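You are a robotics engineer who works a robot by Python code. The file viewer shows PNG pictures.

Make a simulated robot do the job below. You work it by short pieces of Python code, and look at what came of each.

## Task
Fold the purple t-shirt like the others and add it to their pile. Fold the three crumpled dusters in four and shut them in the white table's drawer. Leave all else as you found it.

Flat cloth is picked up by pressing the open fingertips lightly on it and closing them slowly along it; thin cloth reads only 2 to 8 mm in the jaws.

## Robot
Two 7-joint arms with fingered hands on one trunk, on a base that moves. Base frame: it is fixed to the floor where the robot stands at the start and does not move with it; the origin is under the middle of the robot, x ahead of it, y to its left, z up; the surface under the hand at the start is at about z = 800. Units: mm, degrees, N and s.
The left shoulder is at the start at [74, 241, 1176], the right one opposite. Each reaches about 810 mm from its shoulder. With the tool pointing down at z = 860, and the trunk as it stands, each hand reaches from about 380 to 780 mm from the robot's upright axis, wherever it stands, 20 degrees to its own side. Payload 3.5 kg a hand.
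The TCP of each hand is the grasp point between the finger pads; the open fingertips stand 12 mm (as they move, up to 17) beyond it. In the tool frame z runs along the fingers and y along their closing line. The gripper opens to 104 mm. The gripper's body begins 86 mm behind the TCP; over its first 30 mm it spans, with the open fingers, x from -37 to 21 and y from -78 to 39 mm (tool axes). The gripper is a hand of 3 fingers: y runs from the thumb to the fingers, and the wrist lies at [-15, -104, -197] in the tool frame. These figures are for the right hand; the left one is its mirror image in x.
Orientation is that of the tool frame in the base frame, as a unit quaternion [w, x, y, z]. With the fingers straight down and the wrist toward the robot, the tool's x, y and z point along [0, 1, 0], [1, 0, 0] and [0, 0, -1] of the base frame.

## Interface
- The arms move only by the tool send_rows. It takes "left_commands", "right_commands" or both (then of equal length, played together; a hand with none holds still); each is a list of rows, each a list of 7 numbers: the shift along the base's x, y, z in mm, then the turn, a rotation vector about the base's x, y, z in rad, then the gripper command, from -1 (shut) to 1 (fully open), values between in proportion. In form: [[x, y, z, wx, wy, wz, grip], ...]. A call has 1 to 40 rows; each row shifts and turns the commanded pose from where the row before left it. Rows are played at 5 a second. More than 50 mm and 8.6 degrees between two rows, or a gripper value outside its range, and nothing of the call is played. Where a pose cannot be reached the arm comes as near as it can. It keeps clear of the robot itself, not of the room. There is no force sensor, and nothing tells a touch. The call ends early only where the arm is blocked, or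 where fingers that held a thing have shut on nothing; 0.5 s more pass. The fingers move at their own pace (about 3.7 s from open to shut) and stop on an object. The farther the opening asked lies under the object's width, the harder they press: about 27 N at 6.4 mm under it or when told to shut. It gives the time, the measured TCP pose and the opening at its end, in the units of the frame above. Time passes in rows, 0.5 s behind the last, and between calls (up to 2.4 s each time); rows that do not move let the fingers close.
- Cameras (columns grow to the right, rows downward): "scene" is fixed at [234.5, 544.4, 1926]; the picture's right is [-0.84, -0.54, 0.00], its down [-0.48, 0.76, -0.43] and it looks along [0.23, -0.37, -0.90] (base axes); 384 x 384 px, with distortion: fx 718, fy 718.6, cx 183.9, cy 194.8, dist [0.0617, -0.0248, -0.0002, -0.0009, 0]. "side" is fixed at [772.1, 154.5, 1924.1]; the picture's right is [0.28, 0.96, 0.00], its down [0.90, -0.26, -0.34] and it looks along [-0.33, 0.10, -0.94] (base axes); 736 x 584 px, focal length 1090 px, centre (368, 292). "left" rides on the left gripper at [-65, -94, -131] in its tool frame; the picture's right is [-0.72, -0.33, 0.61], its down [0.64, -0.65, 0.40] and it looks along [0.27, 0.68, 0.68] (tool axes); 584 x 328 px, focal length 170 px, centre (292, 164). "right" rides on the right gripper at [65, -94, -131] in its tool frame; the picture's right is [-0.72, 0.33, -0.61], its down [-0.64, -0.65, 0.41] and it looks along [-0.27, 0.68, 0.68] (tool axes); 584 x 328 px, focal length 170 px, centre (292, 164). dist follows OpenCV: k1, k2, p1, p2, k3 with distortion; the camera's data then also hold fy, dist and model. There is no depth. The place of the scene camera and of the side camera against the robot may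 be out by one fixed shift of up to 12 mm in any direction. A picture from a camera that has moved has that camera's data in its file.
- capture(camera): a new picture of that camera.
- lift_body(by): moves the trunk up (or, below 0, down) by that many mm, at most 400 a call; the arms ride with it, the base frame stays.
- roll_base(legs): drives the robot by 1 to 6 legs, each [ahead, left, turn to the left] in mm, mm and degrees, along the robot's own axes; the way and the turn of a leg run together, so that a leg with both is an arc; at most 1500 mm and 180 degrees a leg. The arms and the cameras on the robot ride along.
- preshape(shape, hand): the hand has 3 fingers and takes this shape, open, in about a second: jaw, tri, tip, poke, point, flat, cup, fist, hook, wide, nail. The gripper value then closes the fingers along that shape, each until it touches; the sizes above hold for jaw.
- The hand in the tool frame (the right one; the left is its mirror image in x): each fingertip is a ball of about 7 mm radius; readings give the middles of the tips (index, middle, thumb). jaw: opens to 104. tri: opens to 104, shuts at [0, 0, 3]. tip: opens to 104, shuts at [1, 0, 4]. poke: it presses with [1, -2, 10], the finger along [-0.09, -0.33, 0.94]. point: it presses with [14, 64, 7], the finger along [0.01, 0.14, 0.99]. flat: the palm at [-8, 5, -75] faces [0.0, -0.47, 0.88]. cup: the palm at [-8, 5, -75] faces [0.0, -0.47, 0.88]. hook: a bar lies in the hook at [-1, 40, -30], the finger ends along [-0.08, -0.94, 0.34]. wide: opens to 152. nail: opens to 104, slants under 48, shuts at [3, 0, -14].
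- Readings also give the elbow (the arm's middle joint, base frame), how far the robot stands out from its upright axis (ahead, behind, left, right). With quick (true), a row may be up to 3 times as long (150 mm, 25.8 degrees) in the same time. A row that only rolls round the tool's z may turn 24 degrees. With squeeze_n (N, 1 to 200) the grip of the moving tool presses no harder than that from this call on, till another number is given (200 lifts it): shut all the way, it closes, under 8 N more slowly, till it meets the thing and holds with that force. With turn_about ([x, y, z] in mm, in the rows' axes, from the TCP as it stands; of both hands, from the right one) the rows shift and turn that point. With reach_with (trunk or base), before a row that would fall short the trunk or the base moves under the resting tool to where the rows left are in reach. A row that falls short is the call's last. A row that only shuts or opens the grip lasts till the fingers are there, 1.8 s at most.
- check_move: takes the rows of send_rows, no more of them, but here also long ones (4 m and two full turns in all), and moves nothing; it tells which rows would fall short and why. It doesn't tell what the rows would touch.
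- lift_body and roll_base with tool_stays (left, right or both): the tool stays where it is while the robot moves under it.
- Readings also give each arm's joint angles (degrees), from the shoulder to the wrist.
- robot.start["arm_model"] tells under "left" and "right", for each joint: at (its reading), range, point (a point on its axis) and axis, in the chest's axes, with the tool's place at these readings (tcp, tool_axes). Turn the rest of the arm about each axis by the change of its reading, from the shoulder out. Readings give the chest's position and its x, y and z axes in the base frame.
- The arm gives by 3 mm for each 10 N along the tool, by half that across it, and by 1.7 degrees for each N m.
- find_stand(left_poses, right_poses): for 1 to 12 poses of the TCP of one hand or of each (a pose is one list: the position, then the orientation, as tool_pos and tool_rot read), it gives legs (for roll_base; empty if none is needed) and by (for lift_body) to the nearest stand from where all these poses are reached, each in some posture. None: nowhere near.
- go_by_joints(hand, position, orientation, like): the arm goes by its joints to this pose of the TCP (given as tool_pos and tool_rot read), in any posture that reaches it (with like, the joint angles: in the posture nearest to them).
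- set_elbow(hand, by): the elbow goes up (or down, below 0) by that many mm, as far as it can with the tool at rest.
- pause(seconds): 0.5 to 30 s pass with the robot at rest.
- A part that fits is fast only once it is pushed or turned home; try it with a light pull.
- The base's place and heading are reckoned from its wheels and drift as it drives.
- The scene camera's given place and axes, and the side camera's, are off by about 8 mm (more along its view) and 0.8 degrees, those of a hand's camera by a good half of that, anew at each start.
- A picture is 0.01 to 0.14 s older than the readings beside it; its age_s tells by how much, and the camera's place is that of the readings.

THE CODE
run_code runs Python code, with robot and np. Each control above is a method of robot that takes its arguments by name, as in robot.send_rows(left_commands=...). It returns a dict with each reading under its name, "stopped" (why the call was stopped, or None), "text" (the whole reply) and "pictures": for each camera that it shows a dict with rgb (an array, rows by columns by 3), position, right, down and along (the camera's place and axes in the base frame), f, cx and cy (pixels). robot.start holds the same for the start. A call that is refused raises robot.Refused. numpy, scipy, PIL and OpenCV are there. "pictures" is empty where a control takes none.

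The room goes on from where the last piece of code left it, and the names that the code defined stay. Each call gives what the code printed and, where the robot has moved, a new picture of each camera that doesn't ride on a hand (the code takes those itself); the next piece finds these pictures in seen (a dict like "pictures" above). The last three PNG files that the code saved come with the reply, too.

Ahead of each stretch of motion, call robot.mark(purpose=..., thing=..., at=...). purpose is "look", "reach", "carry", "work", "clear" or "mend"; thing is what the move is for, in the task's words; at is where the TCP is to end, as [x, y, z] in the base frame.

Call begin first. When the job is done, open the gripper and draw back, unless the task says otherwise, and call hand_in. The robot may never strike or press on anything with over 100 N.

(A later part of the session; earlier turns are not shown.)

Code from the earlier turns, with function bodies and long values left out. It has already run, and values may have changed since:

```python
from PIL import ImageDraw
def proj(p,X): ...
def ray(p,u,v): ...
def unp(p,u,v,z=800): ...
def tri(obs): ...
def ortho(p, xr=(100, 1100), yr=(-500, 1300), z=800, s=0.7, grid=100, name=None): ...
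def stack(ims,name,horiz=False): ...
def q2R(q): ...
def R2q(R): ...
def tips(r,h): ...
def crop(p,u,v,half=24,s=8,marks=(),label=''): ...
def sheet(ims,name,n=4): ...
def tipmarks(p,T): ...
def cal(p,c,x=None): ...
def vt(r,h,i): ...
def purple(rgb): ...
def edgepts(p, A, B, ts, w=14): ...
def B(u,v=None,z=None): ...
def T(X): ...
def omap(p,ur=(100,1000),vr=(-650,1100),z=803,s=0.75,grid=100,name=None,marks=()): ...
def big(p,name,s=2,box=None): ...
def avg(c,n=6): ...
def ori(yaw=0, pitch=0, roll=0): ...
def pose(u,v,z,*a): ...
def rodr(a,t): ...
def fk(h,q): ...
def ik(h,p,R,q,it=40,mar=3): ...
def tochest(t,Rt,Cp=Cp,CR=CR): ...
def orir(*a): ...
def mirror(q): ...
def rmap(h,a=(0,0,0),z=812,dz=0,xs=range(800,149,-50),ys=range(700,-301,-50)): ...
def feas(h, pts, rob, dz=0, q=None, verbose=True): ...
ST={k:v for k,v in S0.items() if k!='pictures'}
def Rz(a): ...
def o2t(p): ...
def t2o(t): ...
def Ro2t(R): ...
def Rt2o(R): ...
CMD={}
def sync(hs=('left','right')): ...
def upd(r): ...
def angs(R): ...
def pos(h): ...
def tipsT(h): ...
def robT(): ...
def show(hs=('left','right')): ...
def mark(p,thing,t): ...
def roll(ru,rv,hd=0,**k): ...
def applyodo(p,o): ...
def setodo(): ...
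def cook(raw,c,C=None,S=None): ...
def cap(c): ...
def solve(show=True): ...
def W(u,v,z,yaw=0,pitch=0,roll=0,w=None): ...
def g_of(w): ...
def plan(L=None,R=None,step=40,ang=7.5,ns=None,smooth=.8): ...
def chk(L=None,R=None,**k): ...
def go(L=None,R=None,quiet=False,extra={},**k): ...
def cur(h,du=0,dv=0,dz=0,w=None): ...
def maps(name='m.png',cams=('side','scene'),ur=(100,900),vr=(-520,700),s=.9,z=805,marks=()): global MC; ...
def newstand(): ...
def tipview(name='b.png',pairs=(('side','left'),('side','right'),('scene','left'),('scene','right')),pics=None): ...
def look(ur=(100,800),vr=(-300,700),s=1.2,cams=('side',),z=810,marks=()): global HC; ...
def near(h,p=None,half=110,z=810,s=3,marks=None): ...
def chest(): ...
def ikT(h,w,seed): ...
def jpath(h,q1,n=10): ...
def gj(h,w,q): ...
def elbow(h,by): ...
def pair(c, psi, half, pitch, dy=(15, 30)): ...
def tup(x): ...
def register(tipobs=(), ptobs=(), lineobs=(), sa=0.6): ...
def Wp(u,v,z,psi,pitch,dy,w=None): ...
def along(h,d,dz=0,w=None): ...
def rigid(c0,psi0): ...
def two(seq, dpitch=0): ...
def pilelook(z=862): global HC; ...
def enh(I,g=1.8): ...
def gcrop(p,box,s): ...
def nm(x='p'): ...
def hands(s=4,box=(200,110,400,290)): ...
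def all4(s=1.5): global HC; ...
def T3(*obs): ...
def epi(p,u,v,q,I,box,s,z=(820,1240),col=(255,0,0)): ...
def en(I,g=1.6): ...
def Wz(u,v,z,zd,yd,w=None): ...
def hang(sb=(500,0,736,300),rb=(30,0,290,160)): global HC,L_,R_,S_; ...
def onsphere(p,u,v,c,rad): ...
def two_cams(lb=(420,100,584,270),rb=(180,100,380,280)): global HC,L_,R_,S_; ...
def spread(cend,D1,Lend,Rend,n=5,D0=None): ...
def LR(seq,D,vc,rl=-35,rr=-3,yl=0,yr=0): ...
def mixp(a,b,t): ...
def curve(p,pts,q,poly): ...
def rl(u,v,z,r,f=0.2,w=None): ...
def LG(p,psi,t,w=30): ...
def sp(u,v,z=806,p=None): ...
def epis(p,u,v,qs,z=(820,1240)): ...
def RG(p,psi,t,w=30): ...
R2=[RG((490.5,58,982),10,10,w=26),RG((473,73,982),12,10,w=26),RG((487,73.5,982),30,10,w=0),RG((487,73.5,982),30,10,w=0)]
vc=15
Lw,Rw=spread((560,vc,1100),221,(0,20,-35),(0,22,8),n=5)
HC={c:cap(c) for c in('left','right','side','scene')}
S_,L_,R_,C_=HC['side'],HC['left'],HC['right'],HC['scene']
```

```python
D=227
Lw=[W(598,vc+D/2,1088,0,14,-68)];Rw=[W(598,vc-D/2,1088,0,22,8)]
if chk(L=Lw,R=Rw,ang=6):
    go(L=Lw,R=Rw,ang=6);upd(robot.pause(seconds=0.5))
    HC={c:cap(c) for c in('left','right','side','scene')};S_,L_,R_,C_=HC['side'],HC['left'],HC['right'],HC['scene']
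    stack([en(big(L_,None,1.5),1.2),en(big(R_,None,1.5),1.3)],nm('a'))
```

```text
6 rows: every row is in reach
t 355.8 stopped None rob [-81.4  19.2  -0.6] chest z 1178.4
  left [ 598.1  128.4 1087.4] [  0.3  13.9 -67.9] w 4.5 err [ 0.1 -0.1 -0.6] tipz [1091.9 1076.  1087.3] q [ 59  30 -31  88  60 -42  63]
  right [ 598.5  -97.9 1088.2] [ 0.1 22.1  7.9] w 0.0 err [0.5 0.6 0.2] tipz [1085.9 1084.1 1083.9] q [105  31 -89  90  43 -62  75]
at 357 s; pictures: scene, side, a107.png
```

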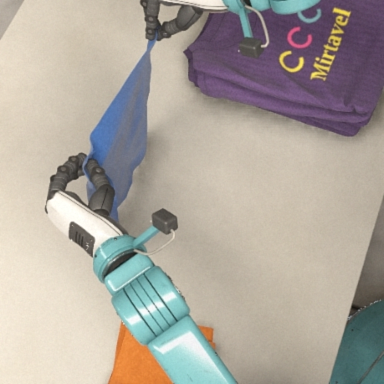

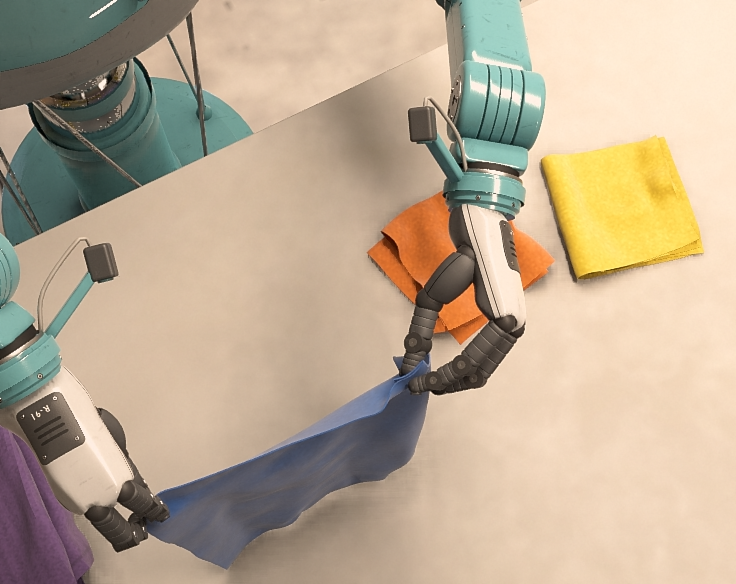

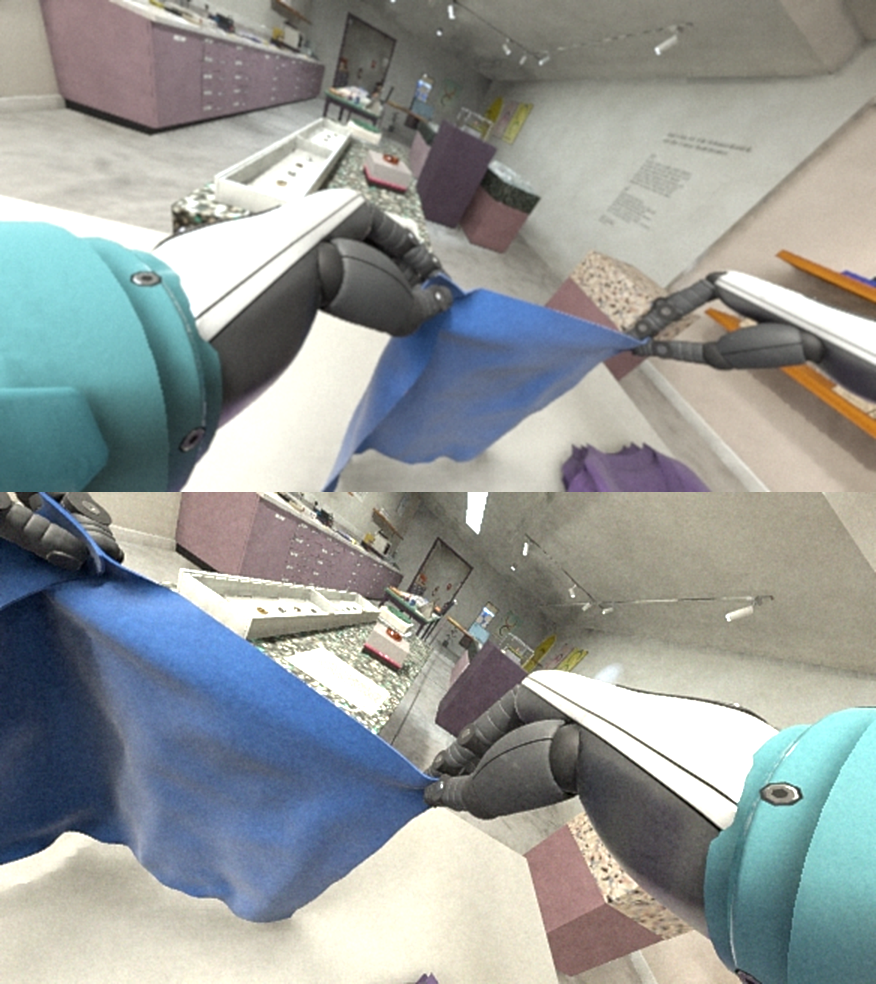

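```python
HC={c:cap(c) for c in('left','right','side','scene')};S_,L_,R_,C_=HC['side'],HC['left'],HC['right'],HC['scene']
stack([en(gcrop(S_,(140,330,450,584),3.2),1.5),en(gcrop(C_,(70,20,200,260),3.4),1.2)],nm(),True)
stack([en(gcrop(R_,(0,130,300,310),3),1.6),en(gcrop(L_,(200,170,440,328),3.6),1.4)],nm(),True)
```

```text
at 357 s; pictures: p108.png, p109.png
```

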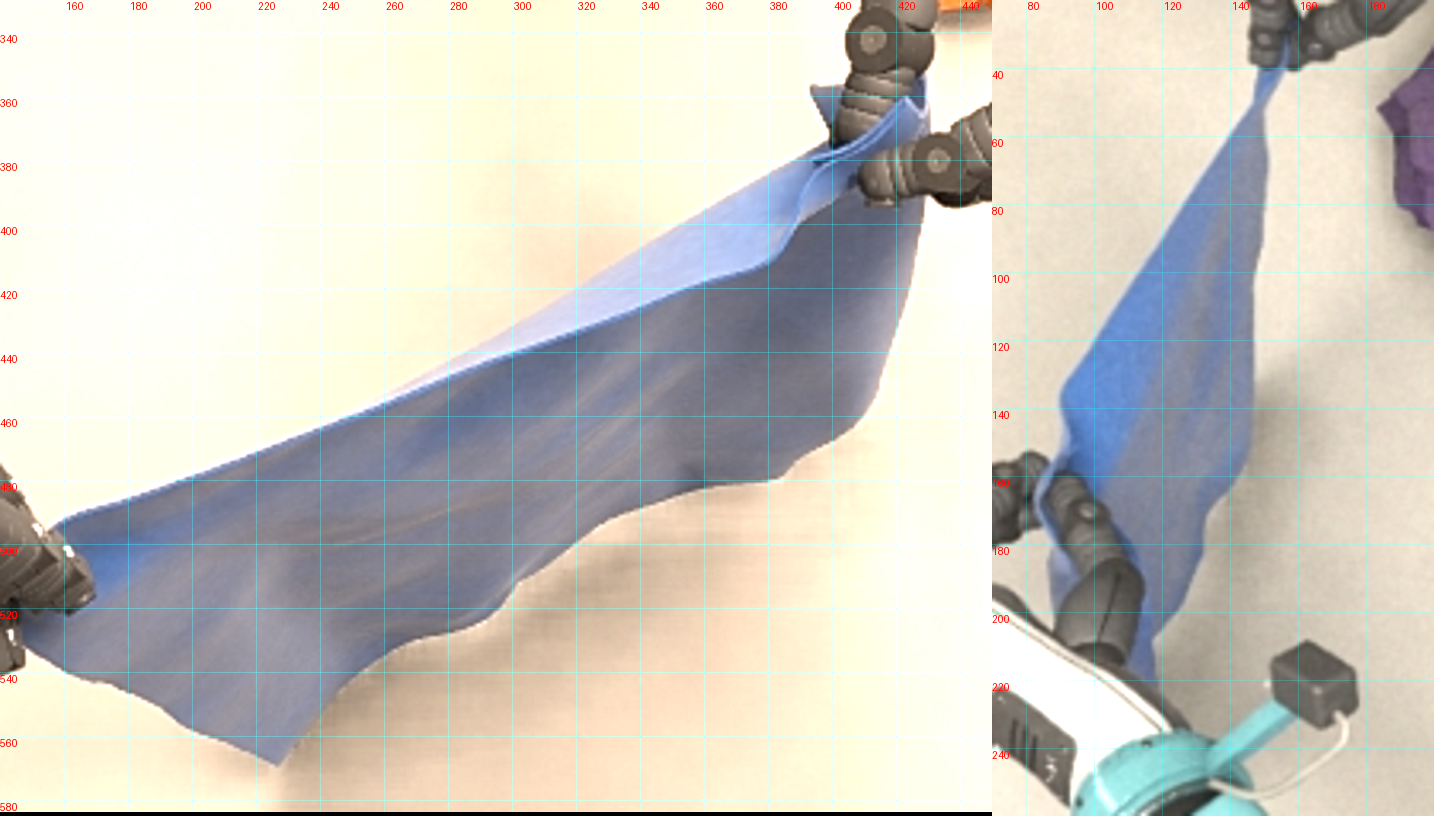

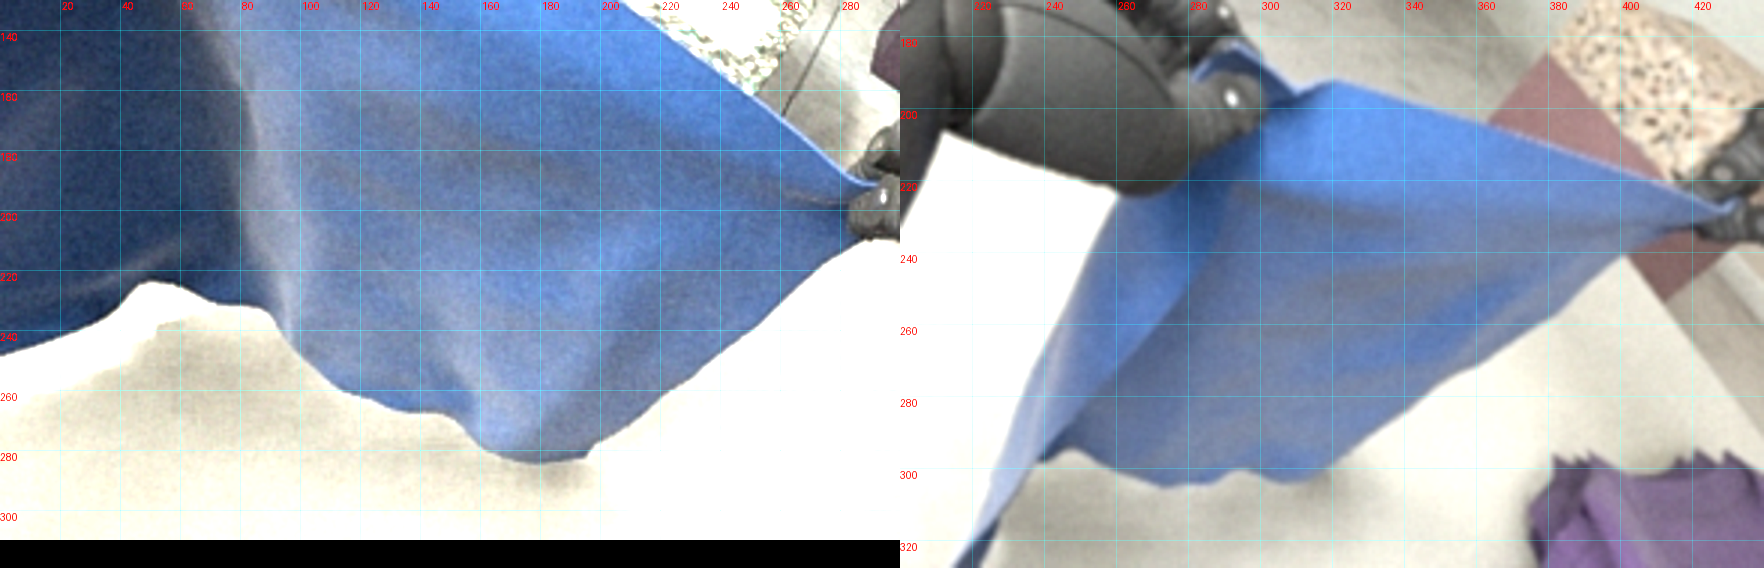

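```python
T3((S_,364.3,308),(C_,154,265))
print([T(unp(S_,393,357,z)).round() for z in(835,850,865)])
T3((S_,227,570),(R_,196,282));T3((S_,227,570),(L_,319,301))
curve(S_,[(245,547),(265,531),(290,524),(325,494),(360,482),(385,479),(408,462)],R_,[(196,282),(178,284),(160,279),(148,268),(130,266),(112,260),(97,246),(88,233),(70,231),(50,223),(35,237),(0,248)])
print(pos('left'),pos('right'))
```

```text
[(364.3, 308), (154, 265)] [489. 158. 913.] [14.8 14.8] dist to left TCP 208.0
[array([516., 161., 835.]), array([519., 159., 850.]), array([523., 157., 865.])]
[(227, 570), (196, 282)] [623. -86. 801.] [0. 0.] dist to left TCP 359.0
[(227, 570), (319, 301)] [620. -87. 779.] [0.6 0.6] dist to left TCP 377.0
(245, 547) [610.9 -60.1 799.5] 0.1 178.0 284.0
(265, 531) [606.8 -34.8 803.1] 0.2 162.5 279.7
(290, 524) [612.4  -9.7 802.4] 0.0 150.5 270.3
(325, 494) [603.4  35.3 809.3] 0.2 118.2 262.1
(360, 482) [609.8  72.1 812. ] 0.2 98.0 247.0
(385, 479) [619.4  95.8 813.3] 0.1 88.9 234.3
(408, 462) [614.8 125.1 810.6] 0.1 64.5 228.8
[ 598.04504929  128.73919031 1087.7       ] [ 598.36269788  -97.57510243 1088.2       ]
at 357 s; pictures: none, as the robot has not moved
```

```python
def LRb(seq,rl=-62,rr=8):
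    return [W(u,c+D/2,z,0,p-6,rl) for u,z,p,c in seq],[W(u,c-D/2,z,0,p+2,rr) for u,z,p,c in seq]
Lw,Rw=LRb([(585,1066,20,8),(555,1042,19,-14),(505,1005,17,-22)])
mark('work','blue duster',Lw[-1]['p'])
if chk(L=Lw,R=Rw,step=20):
    go(L=Lw,R=Rw,step=20)
    HC={c:cap(c) for c in('left','right','side','scene')};S_,L_,R_,C_=HC['side'],HC['left'],HC['right'],HC['scene']
    stack([en(big(L_,None,1.5),1.2),en(big(R_,None,1.5),1.3)],nm('a'))
```

```text
9 rows: every row is in reach
t 359.1 stopped None rob [-81.4  19.2  -0.6] chest z 1178.6
  left [ 504.9   91.1 1004.8] [  0.1  11.1 -61.8] w 4.5 err [-0.1 -0.4 -0.2] tipz [1008.7  993.7 1004.8] q [ 42  33 -32 109  44 -44  73]
  right [ 505.2 -134.5 1005.4] [-0.2 19.   8. ] w 0.0 err [0.1 1.  0.4] tipz [1002.9 1001.2 1000.4] q [ 97  46 -92 116  33 -67  87]
at 360 s; pictures: scene, side, a110.png
```

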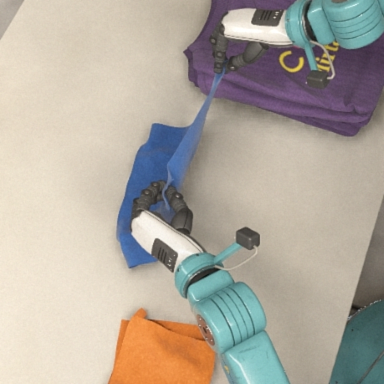

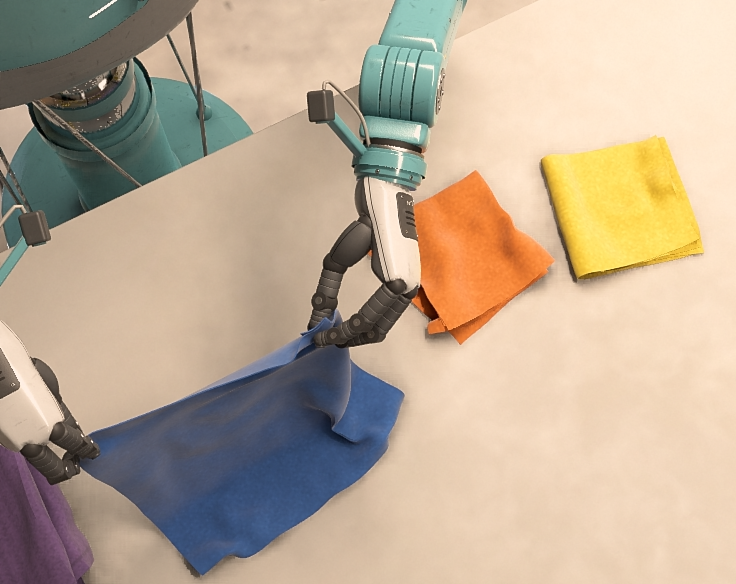

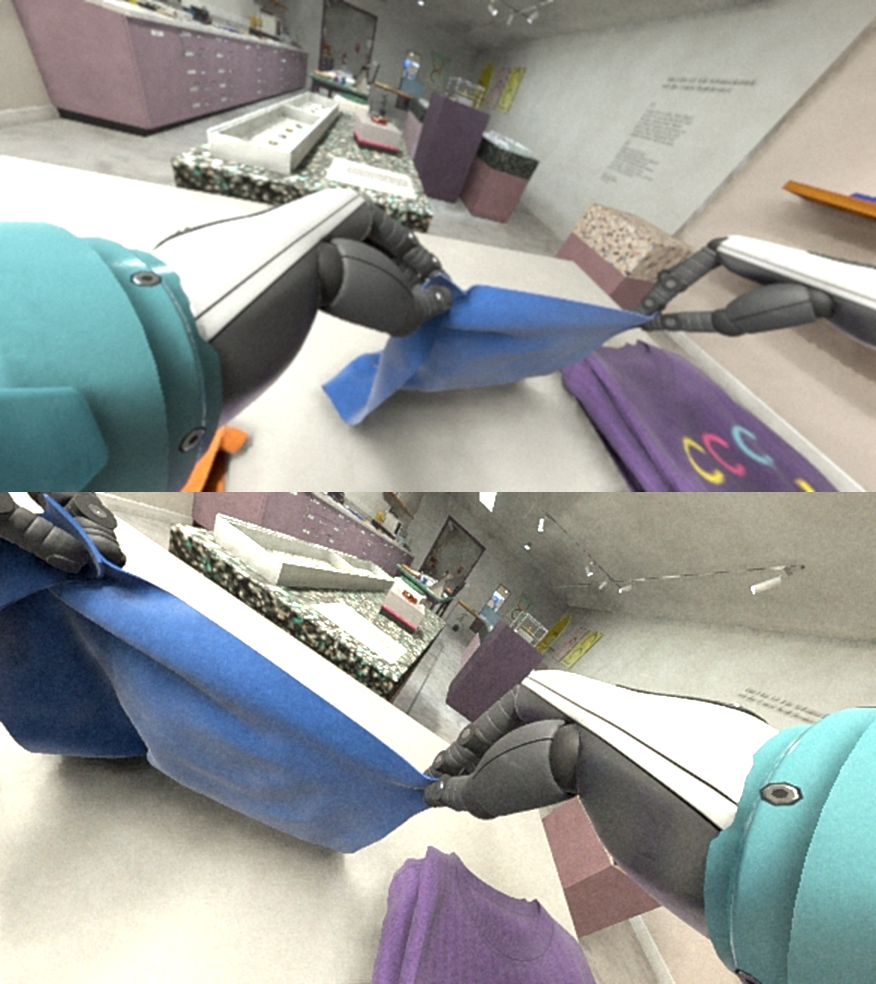

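```python
Lw,Rw=LRb([(450,950,15,-15),(385,890,12,-3),(314,848,8,6)],rl=-58)
mark('work','blue duster',Lw[-1]['p'])
if chk(L=Lw,R=Rw,step=24):
    go(L=Lw,R=Rw,step=24)
    HC={c:cap(c) for c in('left','right','side','scene')};S_,L_,R_,C_=HC['side'],HC['left'],HC['right'],HC['scene']
    omap(S_,ur=(250,650),vr=(-200,250),z=803,s=2.5,grid=50,name=nm(),marks=[pos('left'),pos('right')])
    stack([en(big(L_,None,1.5),1.2),en(big(R_,None,1.5),1.2)],nm('a'))
```

```text
12 rows: every row is in reach
t 362.6 stopped None rob [-81.4  19.2  -0.6] chest z 1178.4
  left [313.7 119.3 848.2] [ -0.2   2.3 -58.1] w 3.5 err [-0.3 -0.2  0.2] tipz [851.9 837.8 850.4] q [  4  51 -33 125  35 -22  71]
  right [ 313.7 -106.2  847.9] [-0.2 10.   7.9] w 0.0 err [-0.4  1.3 -0.1] tipz [845.  843.5 843.7] q [  75   45 -107  140    6  -86  108]
at 363 s; pictures: scene, side, p111.png, a112.png
```

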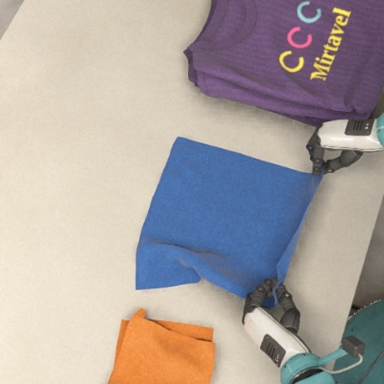

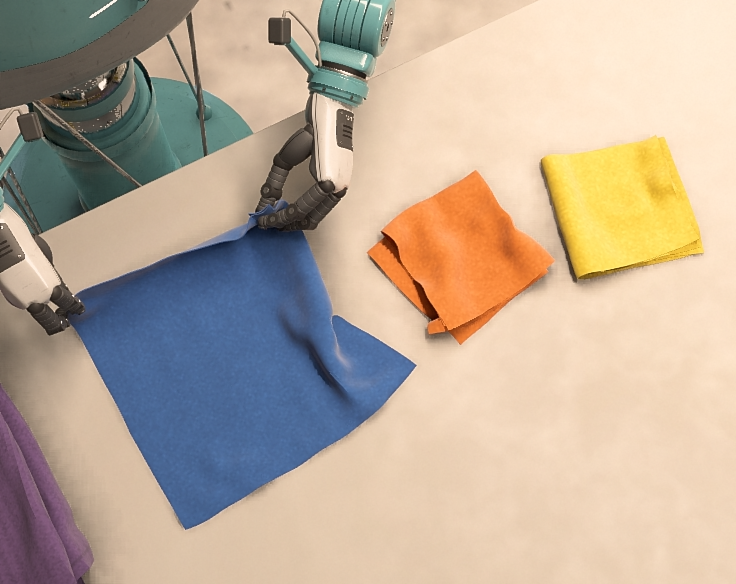

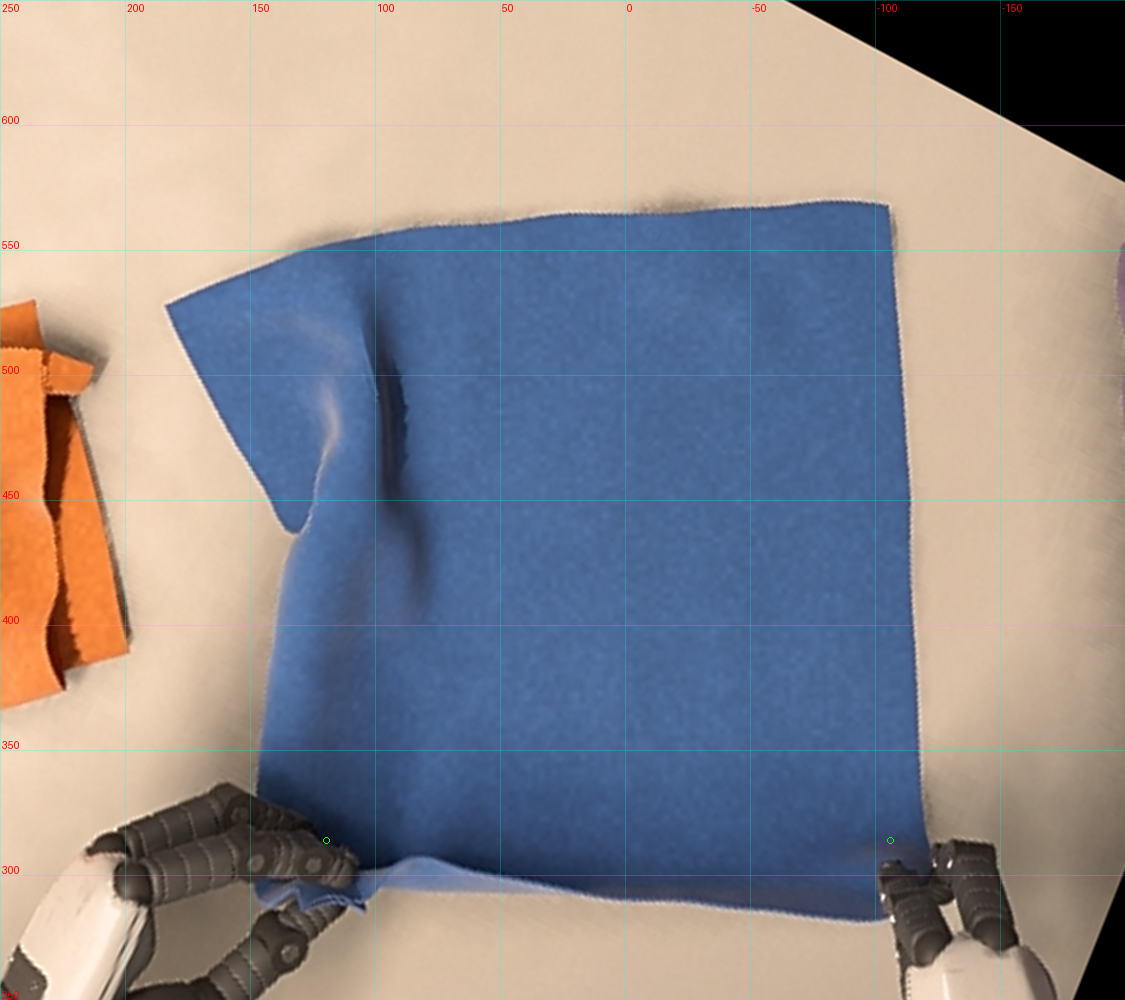

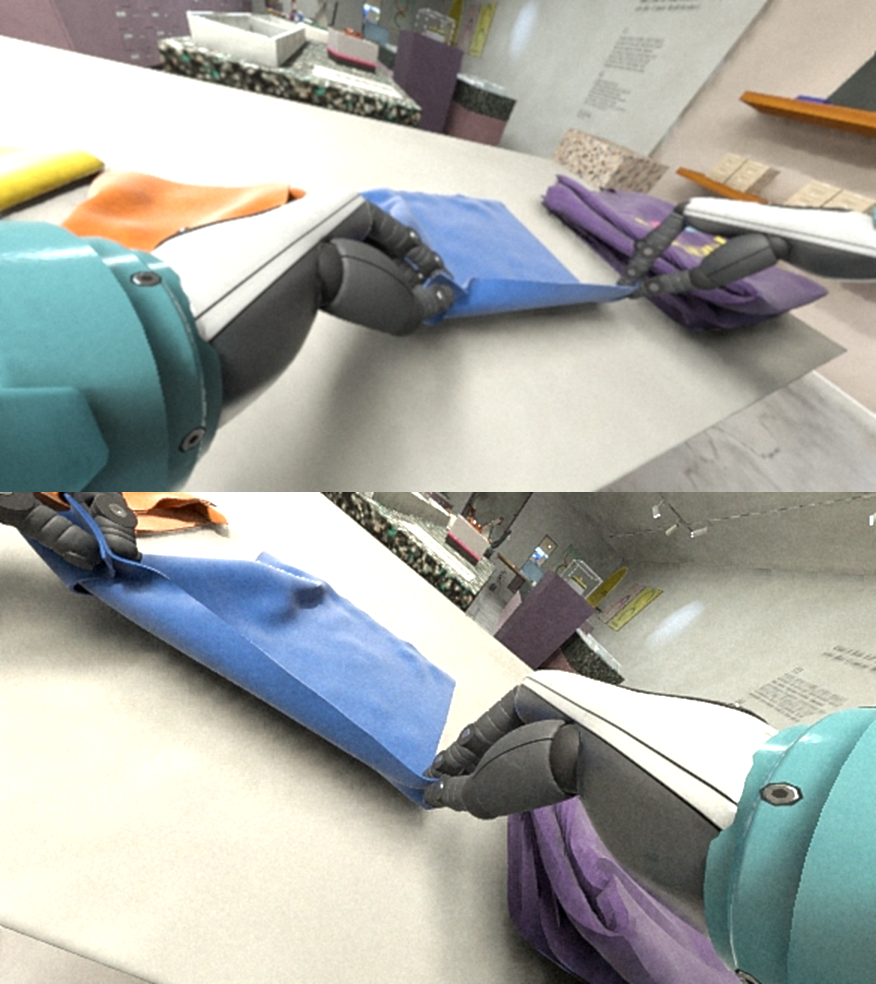

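```python
mark('mend','blue duster',(490,-25,1222))
Lw=[cur('left',0,3,14,w=24),W(325,175,905,0,2,-58,w=30),W(400,215,955,0,0,-62,w=30),W(490,205,965,0,0,-66,w=30)]
Rw=[cur('right',3,2,14),W(345,-92,925,0,14,9),W(430,-55,1080,0,22,12),W(490,-25,1222,0,28,14)]
k=dict(step=38,ns=[4,0,0,0])
if chk(L=Lw,R=Rw,**k):
    go(L=Lw,R=Rw,**k);upd(robot.pause(seconds=1.5))
    HC={c:cap(c) for c in('left','right','side','scene')};S_,L_,R_,C_=HC['side'],HC['left'],HC['right'],HC['scene']
    stack([en(big(L_,None,1.5),1.2),en(big(R_,None,1.5),1.2)],nm('a'))
```

```text
16 rows: every row is in reach
t 366.3 stopped None rob [-81.4  19.2  -0.6] chest z 1178.4
  left [489.8 204.7 965.2] [ -0.   0. -66.] w 28.2 err [-0.2 -0.3  0.2] tipz [968.5 953.3 964.3] q [ 45  55 -42  94 110 -31  24]
  right [ 490.5  -23.4 1222.3] [-0.2 27.9 14. ] w 0.0 err [0.4 1.6 0.3] tipz [1221.1 1217.  1216.5] q [113  26 -75 108  46 -88  87]
at 368 s; pictures: scene, side, a113.png
```

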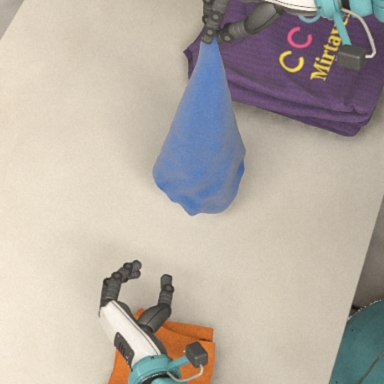

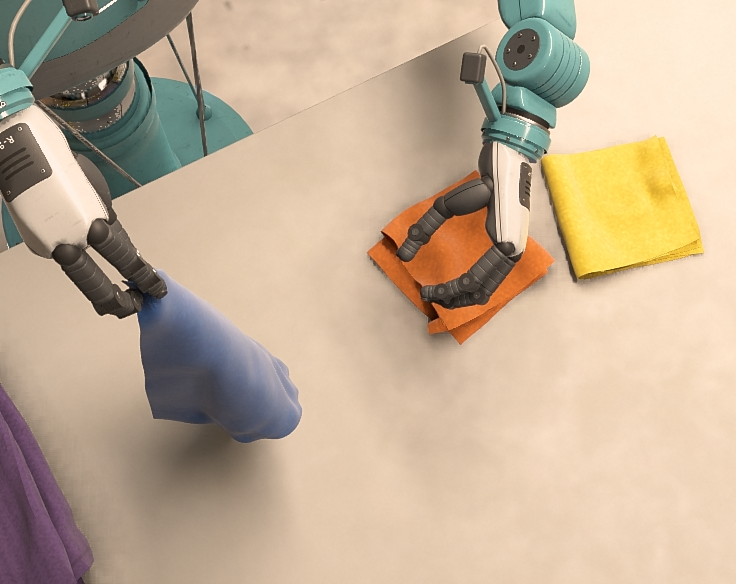

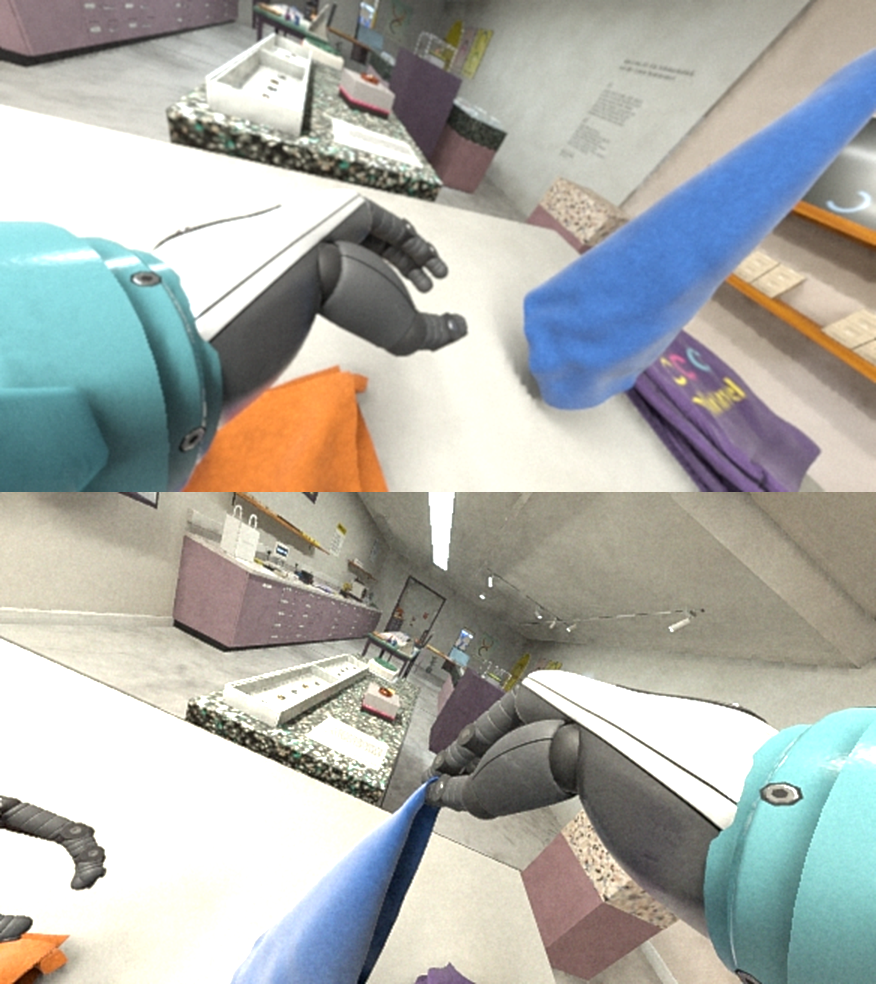

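```python
q0=ST['right_joint angles']
for P_ in[(500,-50,1220),(520,-80,1220)]:
  for yaw in(0,-15,-30):
    for pitch in(20,35,50):
        out=[]
        for r_ in(-40,-55,-70):
            w=W(*P_,yaw,pitch,r_);q,e=ikT('right',w,q0);b=.5*w['R'][:,2]+.866*w['R'][:,0];c=b[:2]+0.35*w['R'][:2,1]
            out.append('%4.0f az%4.0f %s'%(e,np.degrees(np.arctan2(c[1],c[0])),np.degrees(q).round().astype(int)[[0,1,3,5]]))
        print(P_,yaw,pitch,' | '.join(out))
```

```text
(500, -50, 1220) 0 20    0 az  41 [ 127    7   86 -102] |    0 az  23 [ 129    1   84 -104] |    0 az  -4 [ 130   -4   82 -106]
(500, -50, 1220) 0 35    0 az  43 [126  14 103 -97] |    0 az  30 [129  10 101 -98] |    0 az  10 [131   6  99 -99]
(500, -50, 1220) 0 50    0 az  46 [124  21 115 -91] |    0 az  37 [127  18 114 -91] |    0 az  22 [130  15 113 -91]
(500, -50, 1220) -15 20    0 az  26 [ 127   -3   71 -109] |    0 az   8 [ 128   -9   65 -111] |    0 az -19 [ 127  -14   60 -111]
(500, -50, 1220) -15 35    0 az  28 [ 127    4   90 -107] |    0 az  15 [ 129    0   86 -107] |    0 az  -5 [ 130   -5   83 -107]
(500, -50, 1220) -15 50    0 az  31 [ 126   10  104 -104] |    0 az  22 [ 129    7  102 -103] |    0 az   7 [ 131    4  100 -102]
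(500, -50, 1220) -30 20    0 az  11 [ 130  -15   49 -111] |   18 az  -7 [ 128  -20   42 -112] |   56 az -34 [ 114  -20   39 -112]
(500, -50, 1220) -30 35    0 az  13 [ 130   -7   72 -111] |    0 az  -0 [ 129  -12   66 -112] |    0 az -20 [ 128  -16   61 -111]
(500, -50, 1220) -30 50    0 az  16 [ 128   -1   89 -112] |    0 az   7 [ 128   -3   86 -111] |    0 az  -8 [ 129   -6   84 -109]
(520, -80, 1220) 0 20    0 az  41 [126  11  86 -98] |    0 az  23 [ 128    6   84 -101] |    0 az  -4 [ 129    1   83 -103]
(520, -80, 1220) 0 35    0 az  43 [125  19 102 -93] |    0 az  30 [127  15 101 -95] |    0 az  10 [129  11 100 -96]
(520, -80, 1220) 0 50    0 az  46 [122  27 114 -86] |    0 az  37 [126  24 113 -86] |    0 az  22 [129  21 113 -86]
(520, -80, 1220) -15 20    0 az  26 [ 126    1   71 -107] |    0 az   8 [ 127   -5   66 -108] |    0 az -19 [ 126  -10   62 -109]
(520, -80, 1220) -15 35    0 az  28 [ 126    9   90 -104] |    0 az  15 [ 128    4   87 -104] |    0 az  -5 [ 129    0   84 -105]
(520, -80, 1220) -15 50    0 az  31 [ 125   15  104 -100] |    0 az  22 [128  12 103 -99] |    0 az   7 [130  10 101 -98]
(520, -80, 1220) -30 20    0 az  11 [ 127  -10   50 -110] |    0 az  -7 [ 124  -19   37 -110] |   19 az -34 [ 115  -20   34 -112]
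(520, -80, 1220) -30 35    0 az  13 [ 126   -1   73 -111] |    0 az  -0 [ 126   -6   67 -111] |    0 az -20 [ 126  -11   63 -110]
(520, -80, 1220) -30 50    0 az  16 [ 126    4   90 -110] |    0 az   7 [ 127    1   87 -108] |    0 az  -8 [ 128   -1   85 -106]
at 368 s; pictures: none, as the robot has not moved
```

```python
Rw=[W(495,-35,1224,0,24,-36),W(500,-45,1226,-4,20,-86)]
mark('mend','blue duster',(500,-45,1226))
if chk(R=Rw,ang=7):
    go(R=Rw,ang=7);upd(robot.pause(seconds=1.5))
    HC={c:cap(c) for c in('left','right','side','scene')};S_,L_,R_,C_=HC['side'],HC['left'],HC['right'],HC['scene']
    stack([en(big(L_,None,1.5),1.2),en(big(R_,None,1.5),1.2)],nm('a'))
```

```text
16 rows: every row is in reach
t 372.3 stopped None rob [-81.4  19.2  -0.6] chest z 1178.3
  right [ 500.1  -44.2 1225.3] [ -7.2  23.1 -86.1] w 0.0 err [ 0.   0.8 -0.7] tipz [1218.3 1236.9 1226.3] q [ 120   -9 -102   74   31 -115   14]
at 374 s; pictures: scene, side, a114.png
```

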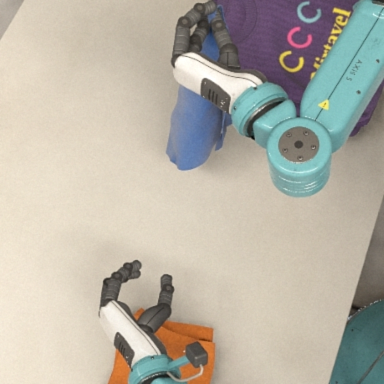

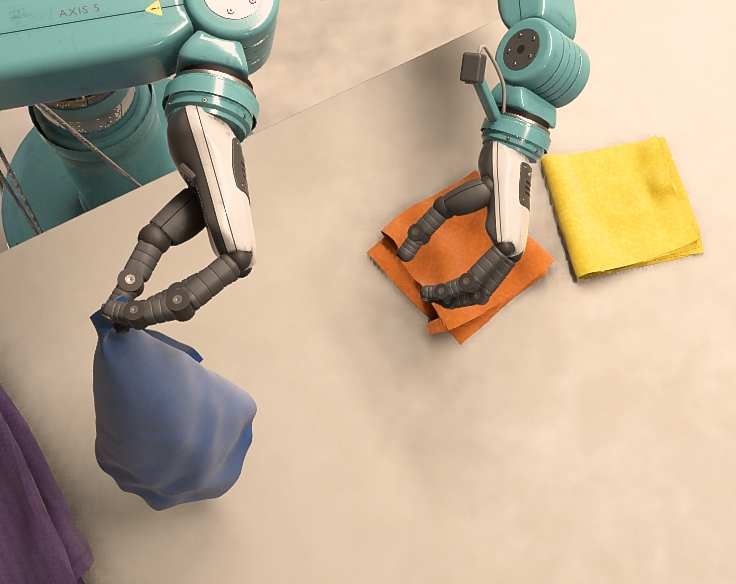

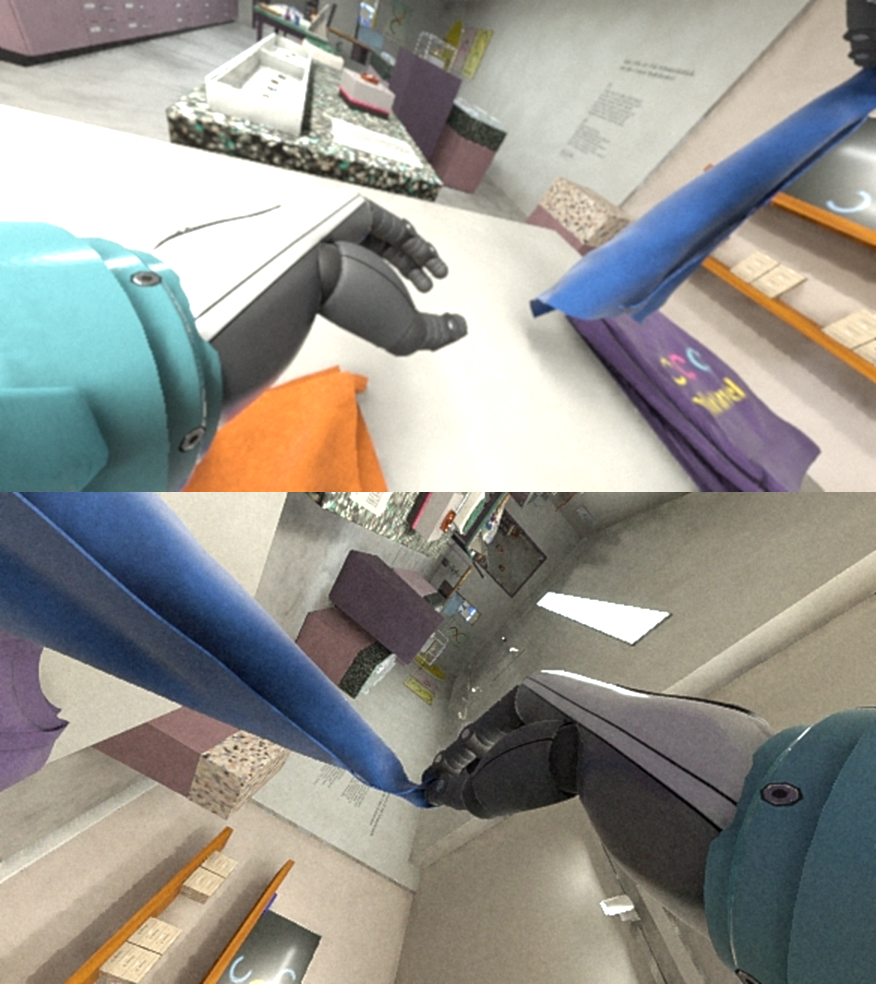

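```python
HC={c:avg(c,2) for c in('left','right','side','scene')};S_,L_,R_,C_=HC['side'],HC['left'],HC['right'],HC['scene']
stack([en(gcrop(L_,(340,20,584,235),4.2),1.5),en(gcrop(C_,(155,0,250,180),5),1.3)],nm(),True)
stack([en(gcrop(R_,(0,0,310,220),3.2),1.7),en(gcrop(S_,(80,280,270,520),3.2),1.5)],nm(),True)
```

```text
at 374 s; pictures: p115.png, p116.png
```

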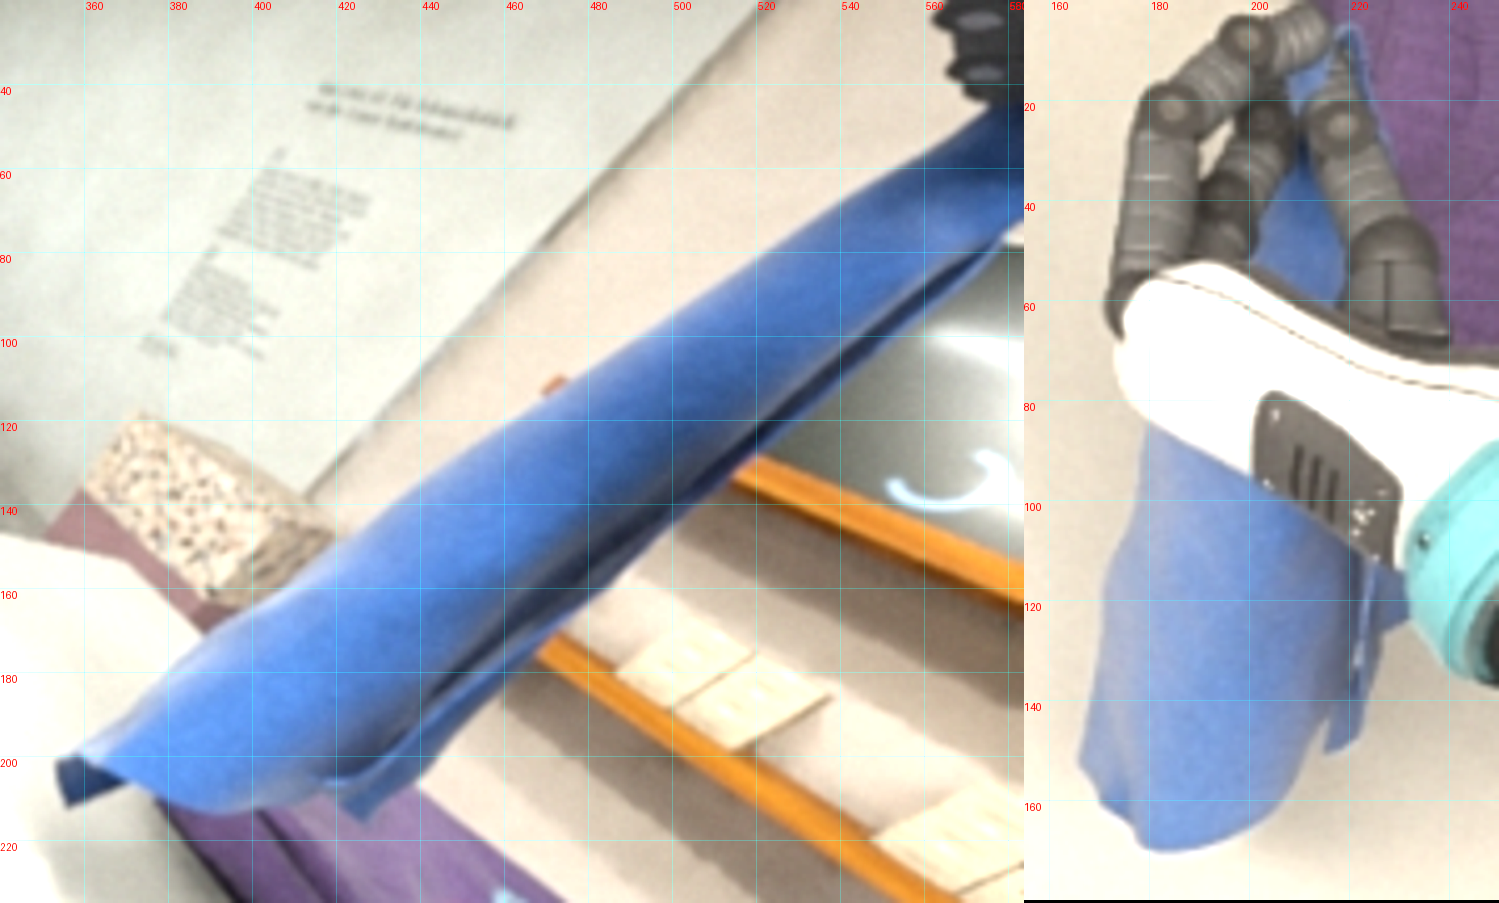

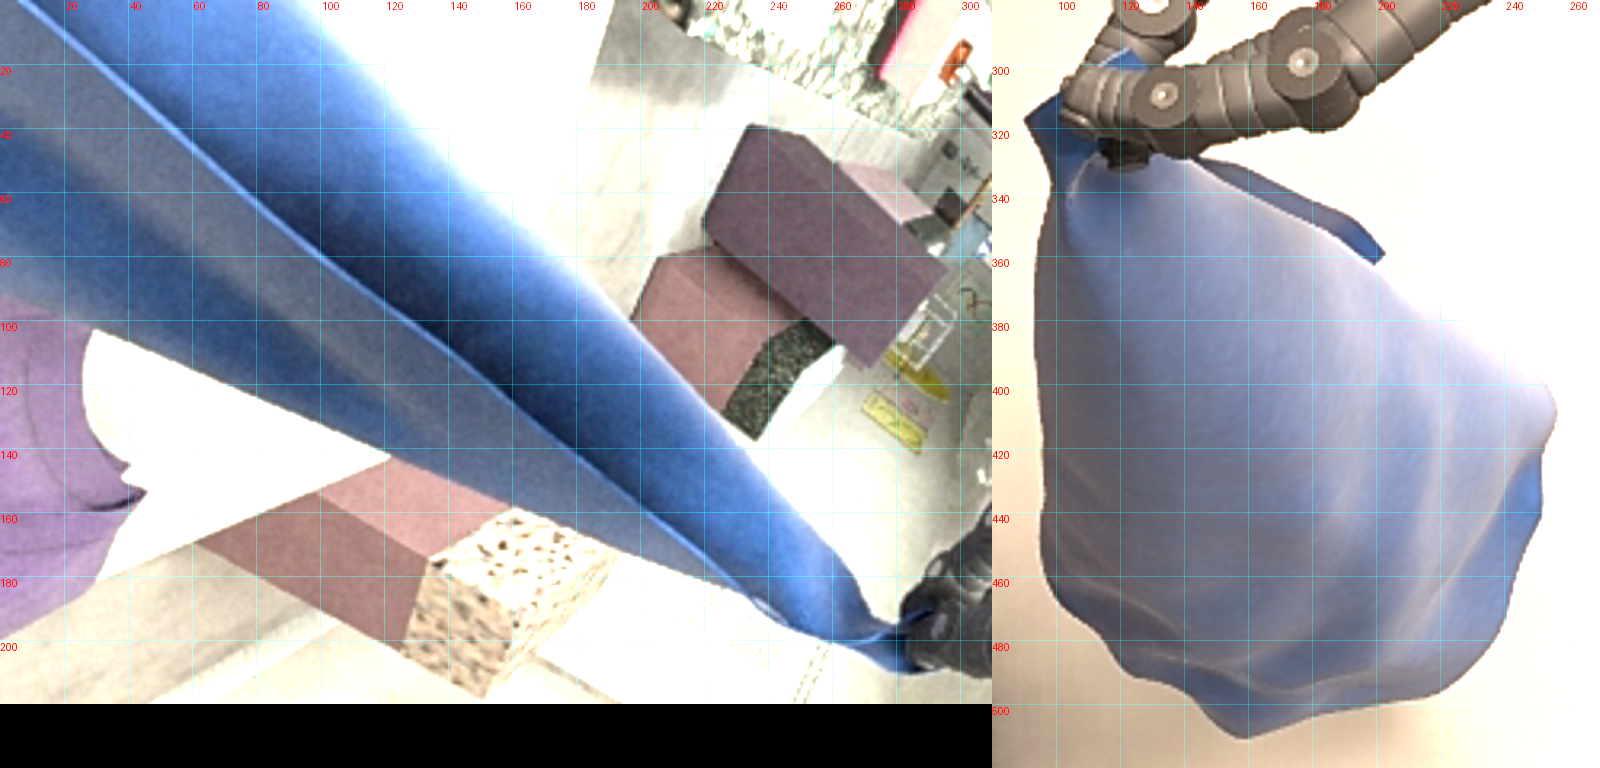

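```python
R_=avg('right',8);L_=avg('left',8);C_=avg('scene',8);S_=avg('side',4)
I=en(gcrop(R_,(200,150,320,230),11),2.0);Dd=ImageDraw.Draw(I);p0=pos('right');Rm=Ro2t(CMD['right'][1])
for ax,col in((0,'red'),(2,'lime')):
    uv=[(proj(R_,B(p0+Rm[:,ax]*t+Rm[:,2]*3))-[200,150])*11 for t in(0,35)];Dd.line([tuple(x) for x in uv],fill=col)
I.save(nm())
stack([en(gcrop(L_,(380,150,500,235),8),1.6),en(gcrop(C_,(195,95,245,170),9),1.4)],nm(),True)
T3((S_,203,359),(C_,223.5,148));T3((S_,203,359),(C_,215,151));T3((S_,203,359),(L_,426,216));T3((S_,203,359),(L_,427,206));T3((S_,97,465),(L_,426,216));T3((S_,158,511),(L_,356,212))
```

```text
[(203, 359), (223.5, 148)] [466. -16. 975.] [6.3 6.3] dist to left TCP 223.0
[(203, 359), (215, 151)] [471. -12. 975.] [0.5 0.5] dist to left TCP 218.0
[(203, 359), (426, 216)] [459. -15. 969.] [9.3 9.3] dist to left TCP 222.0
[(203, 359), (427, 206)] [467. -14. 983.] [6.8 6.8] dist to left TCP 221.0
[(97, 465), (426, 216)] [ 487. -146.  922.] [12.1 12.1] dist to left TCP 353.0
[(158, 511), (356, 212)] [ 555. -111.  816.] [16.9 16.9] dist to left TCP 356.0
at 374 s; pictures: p117.png, p118.png
```

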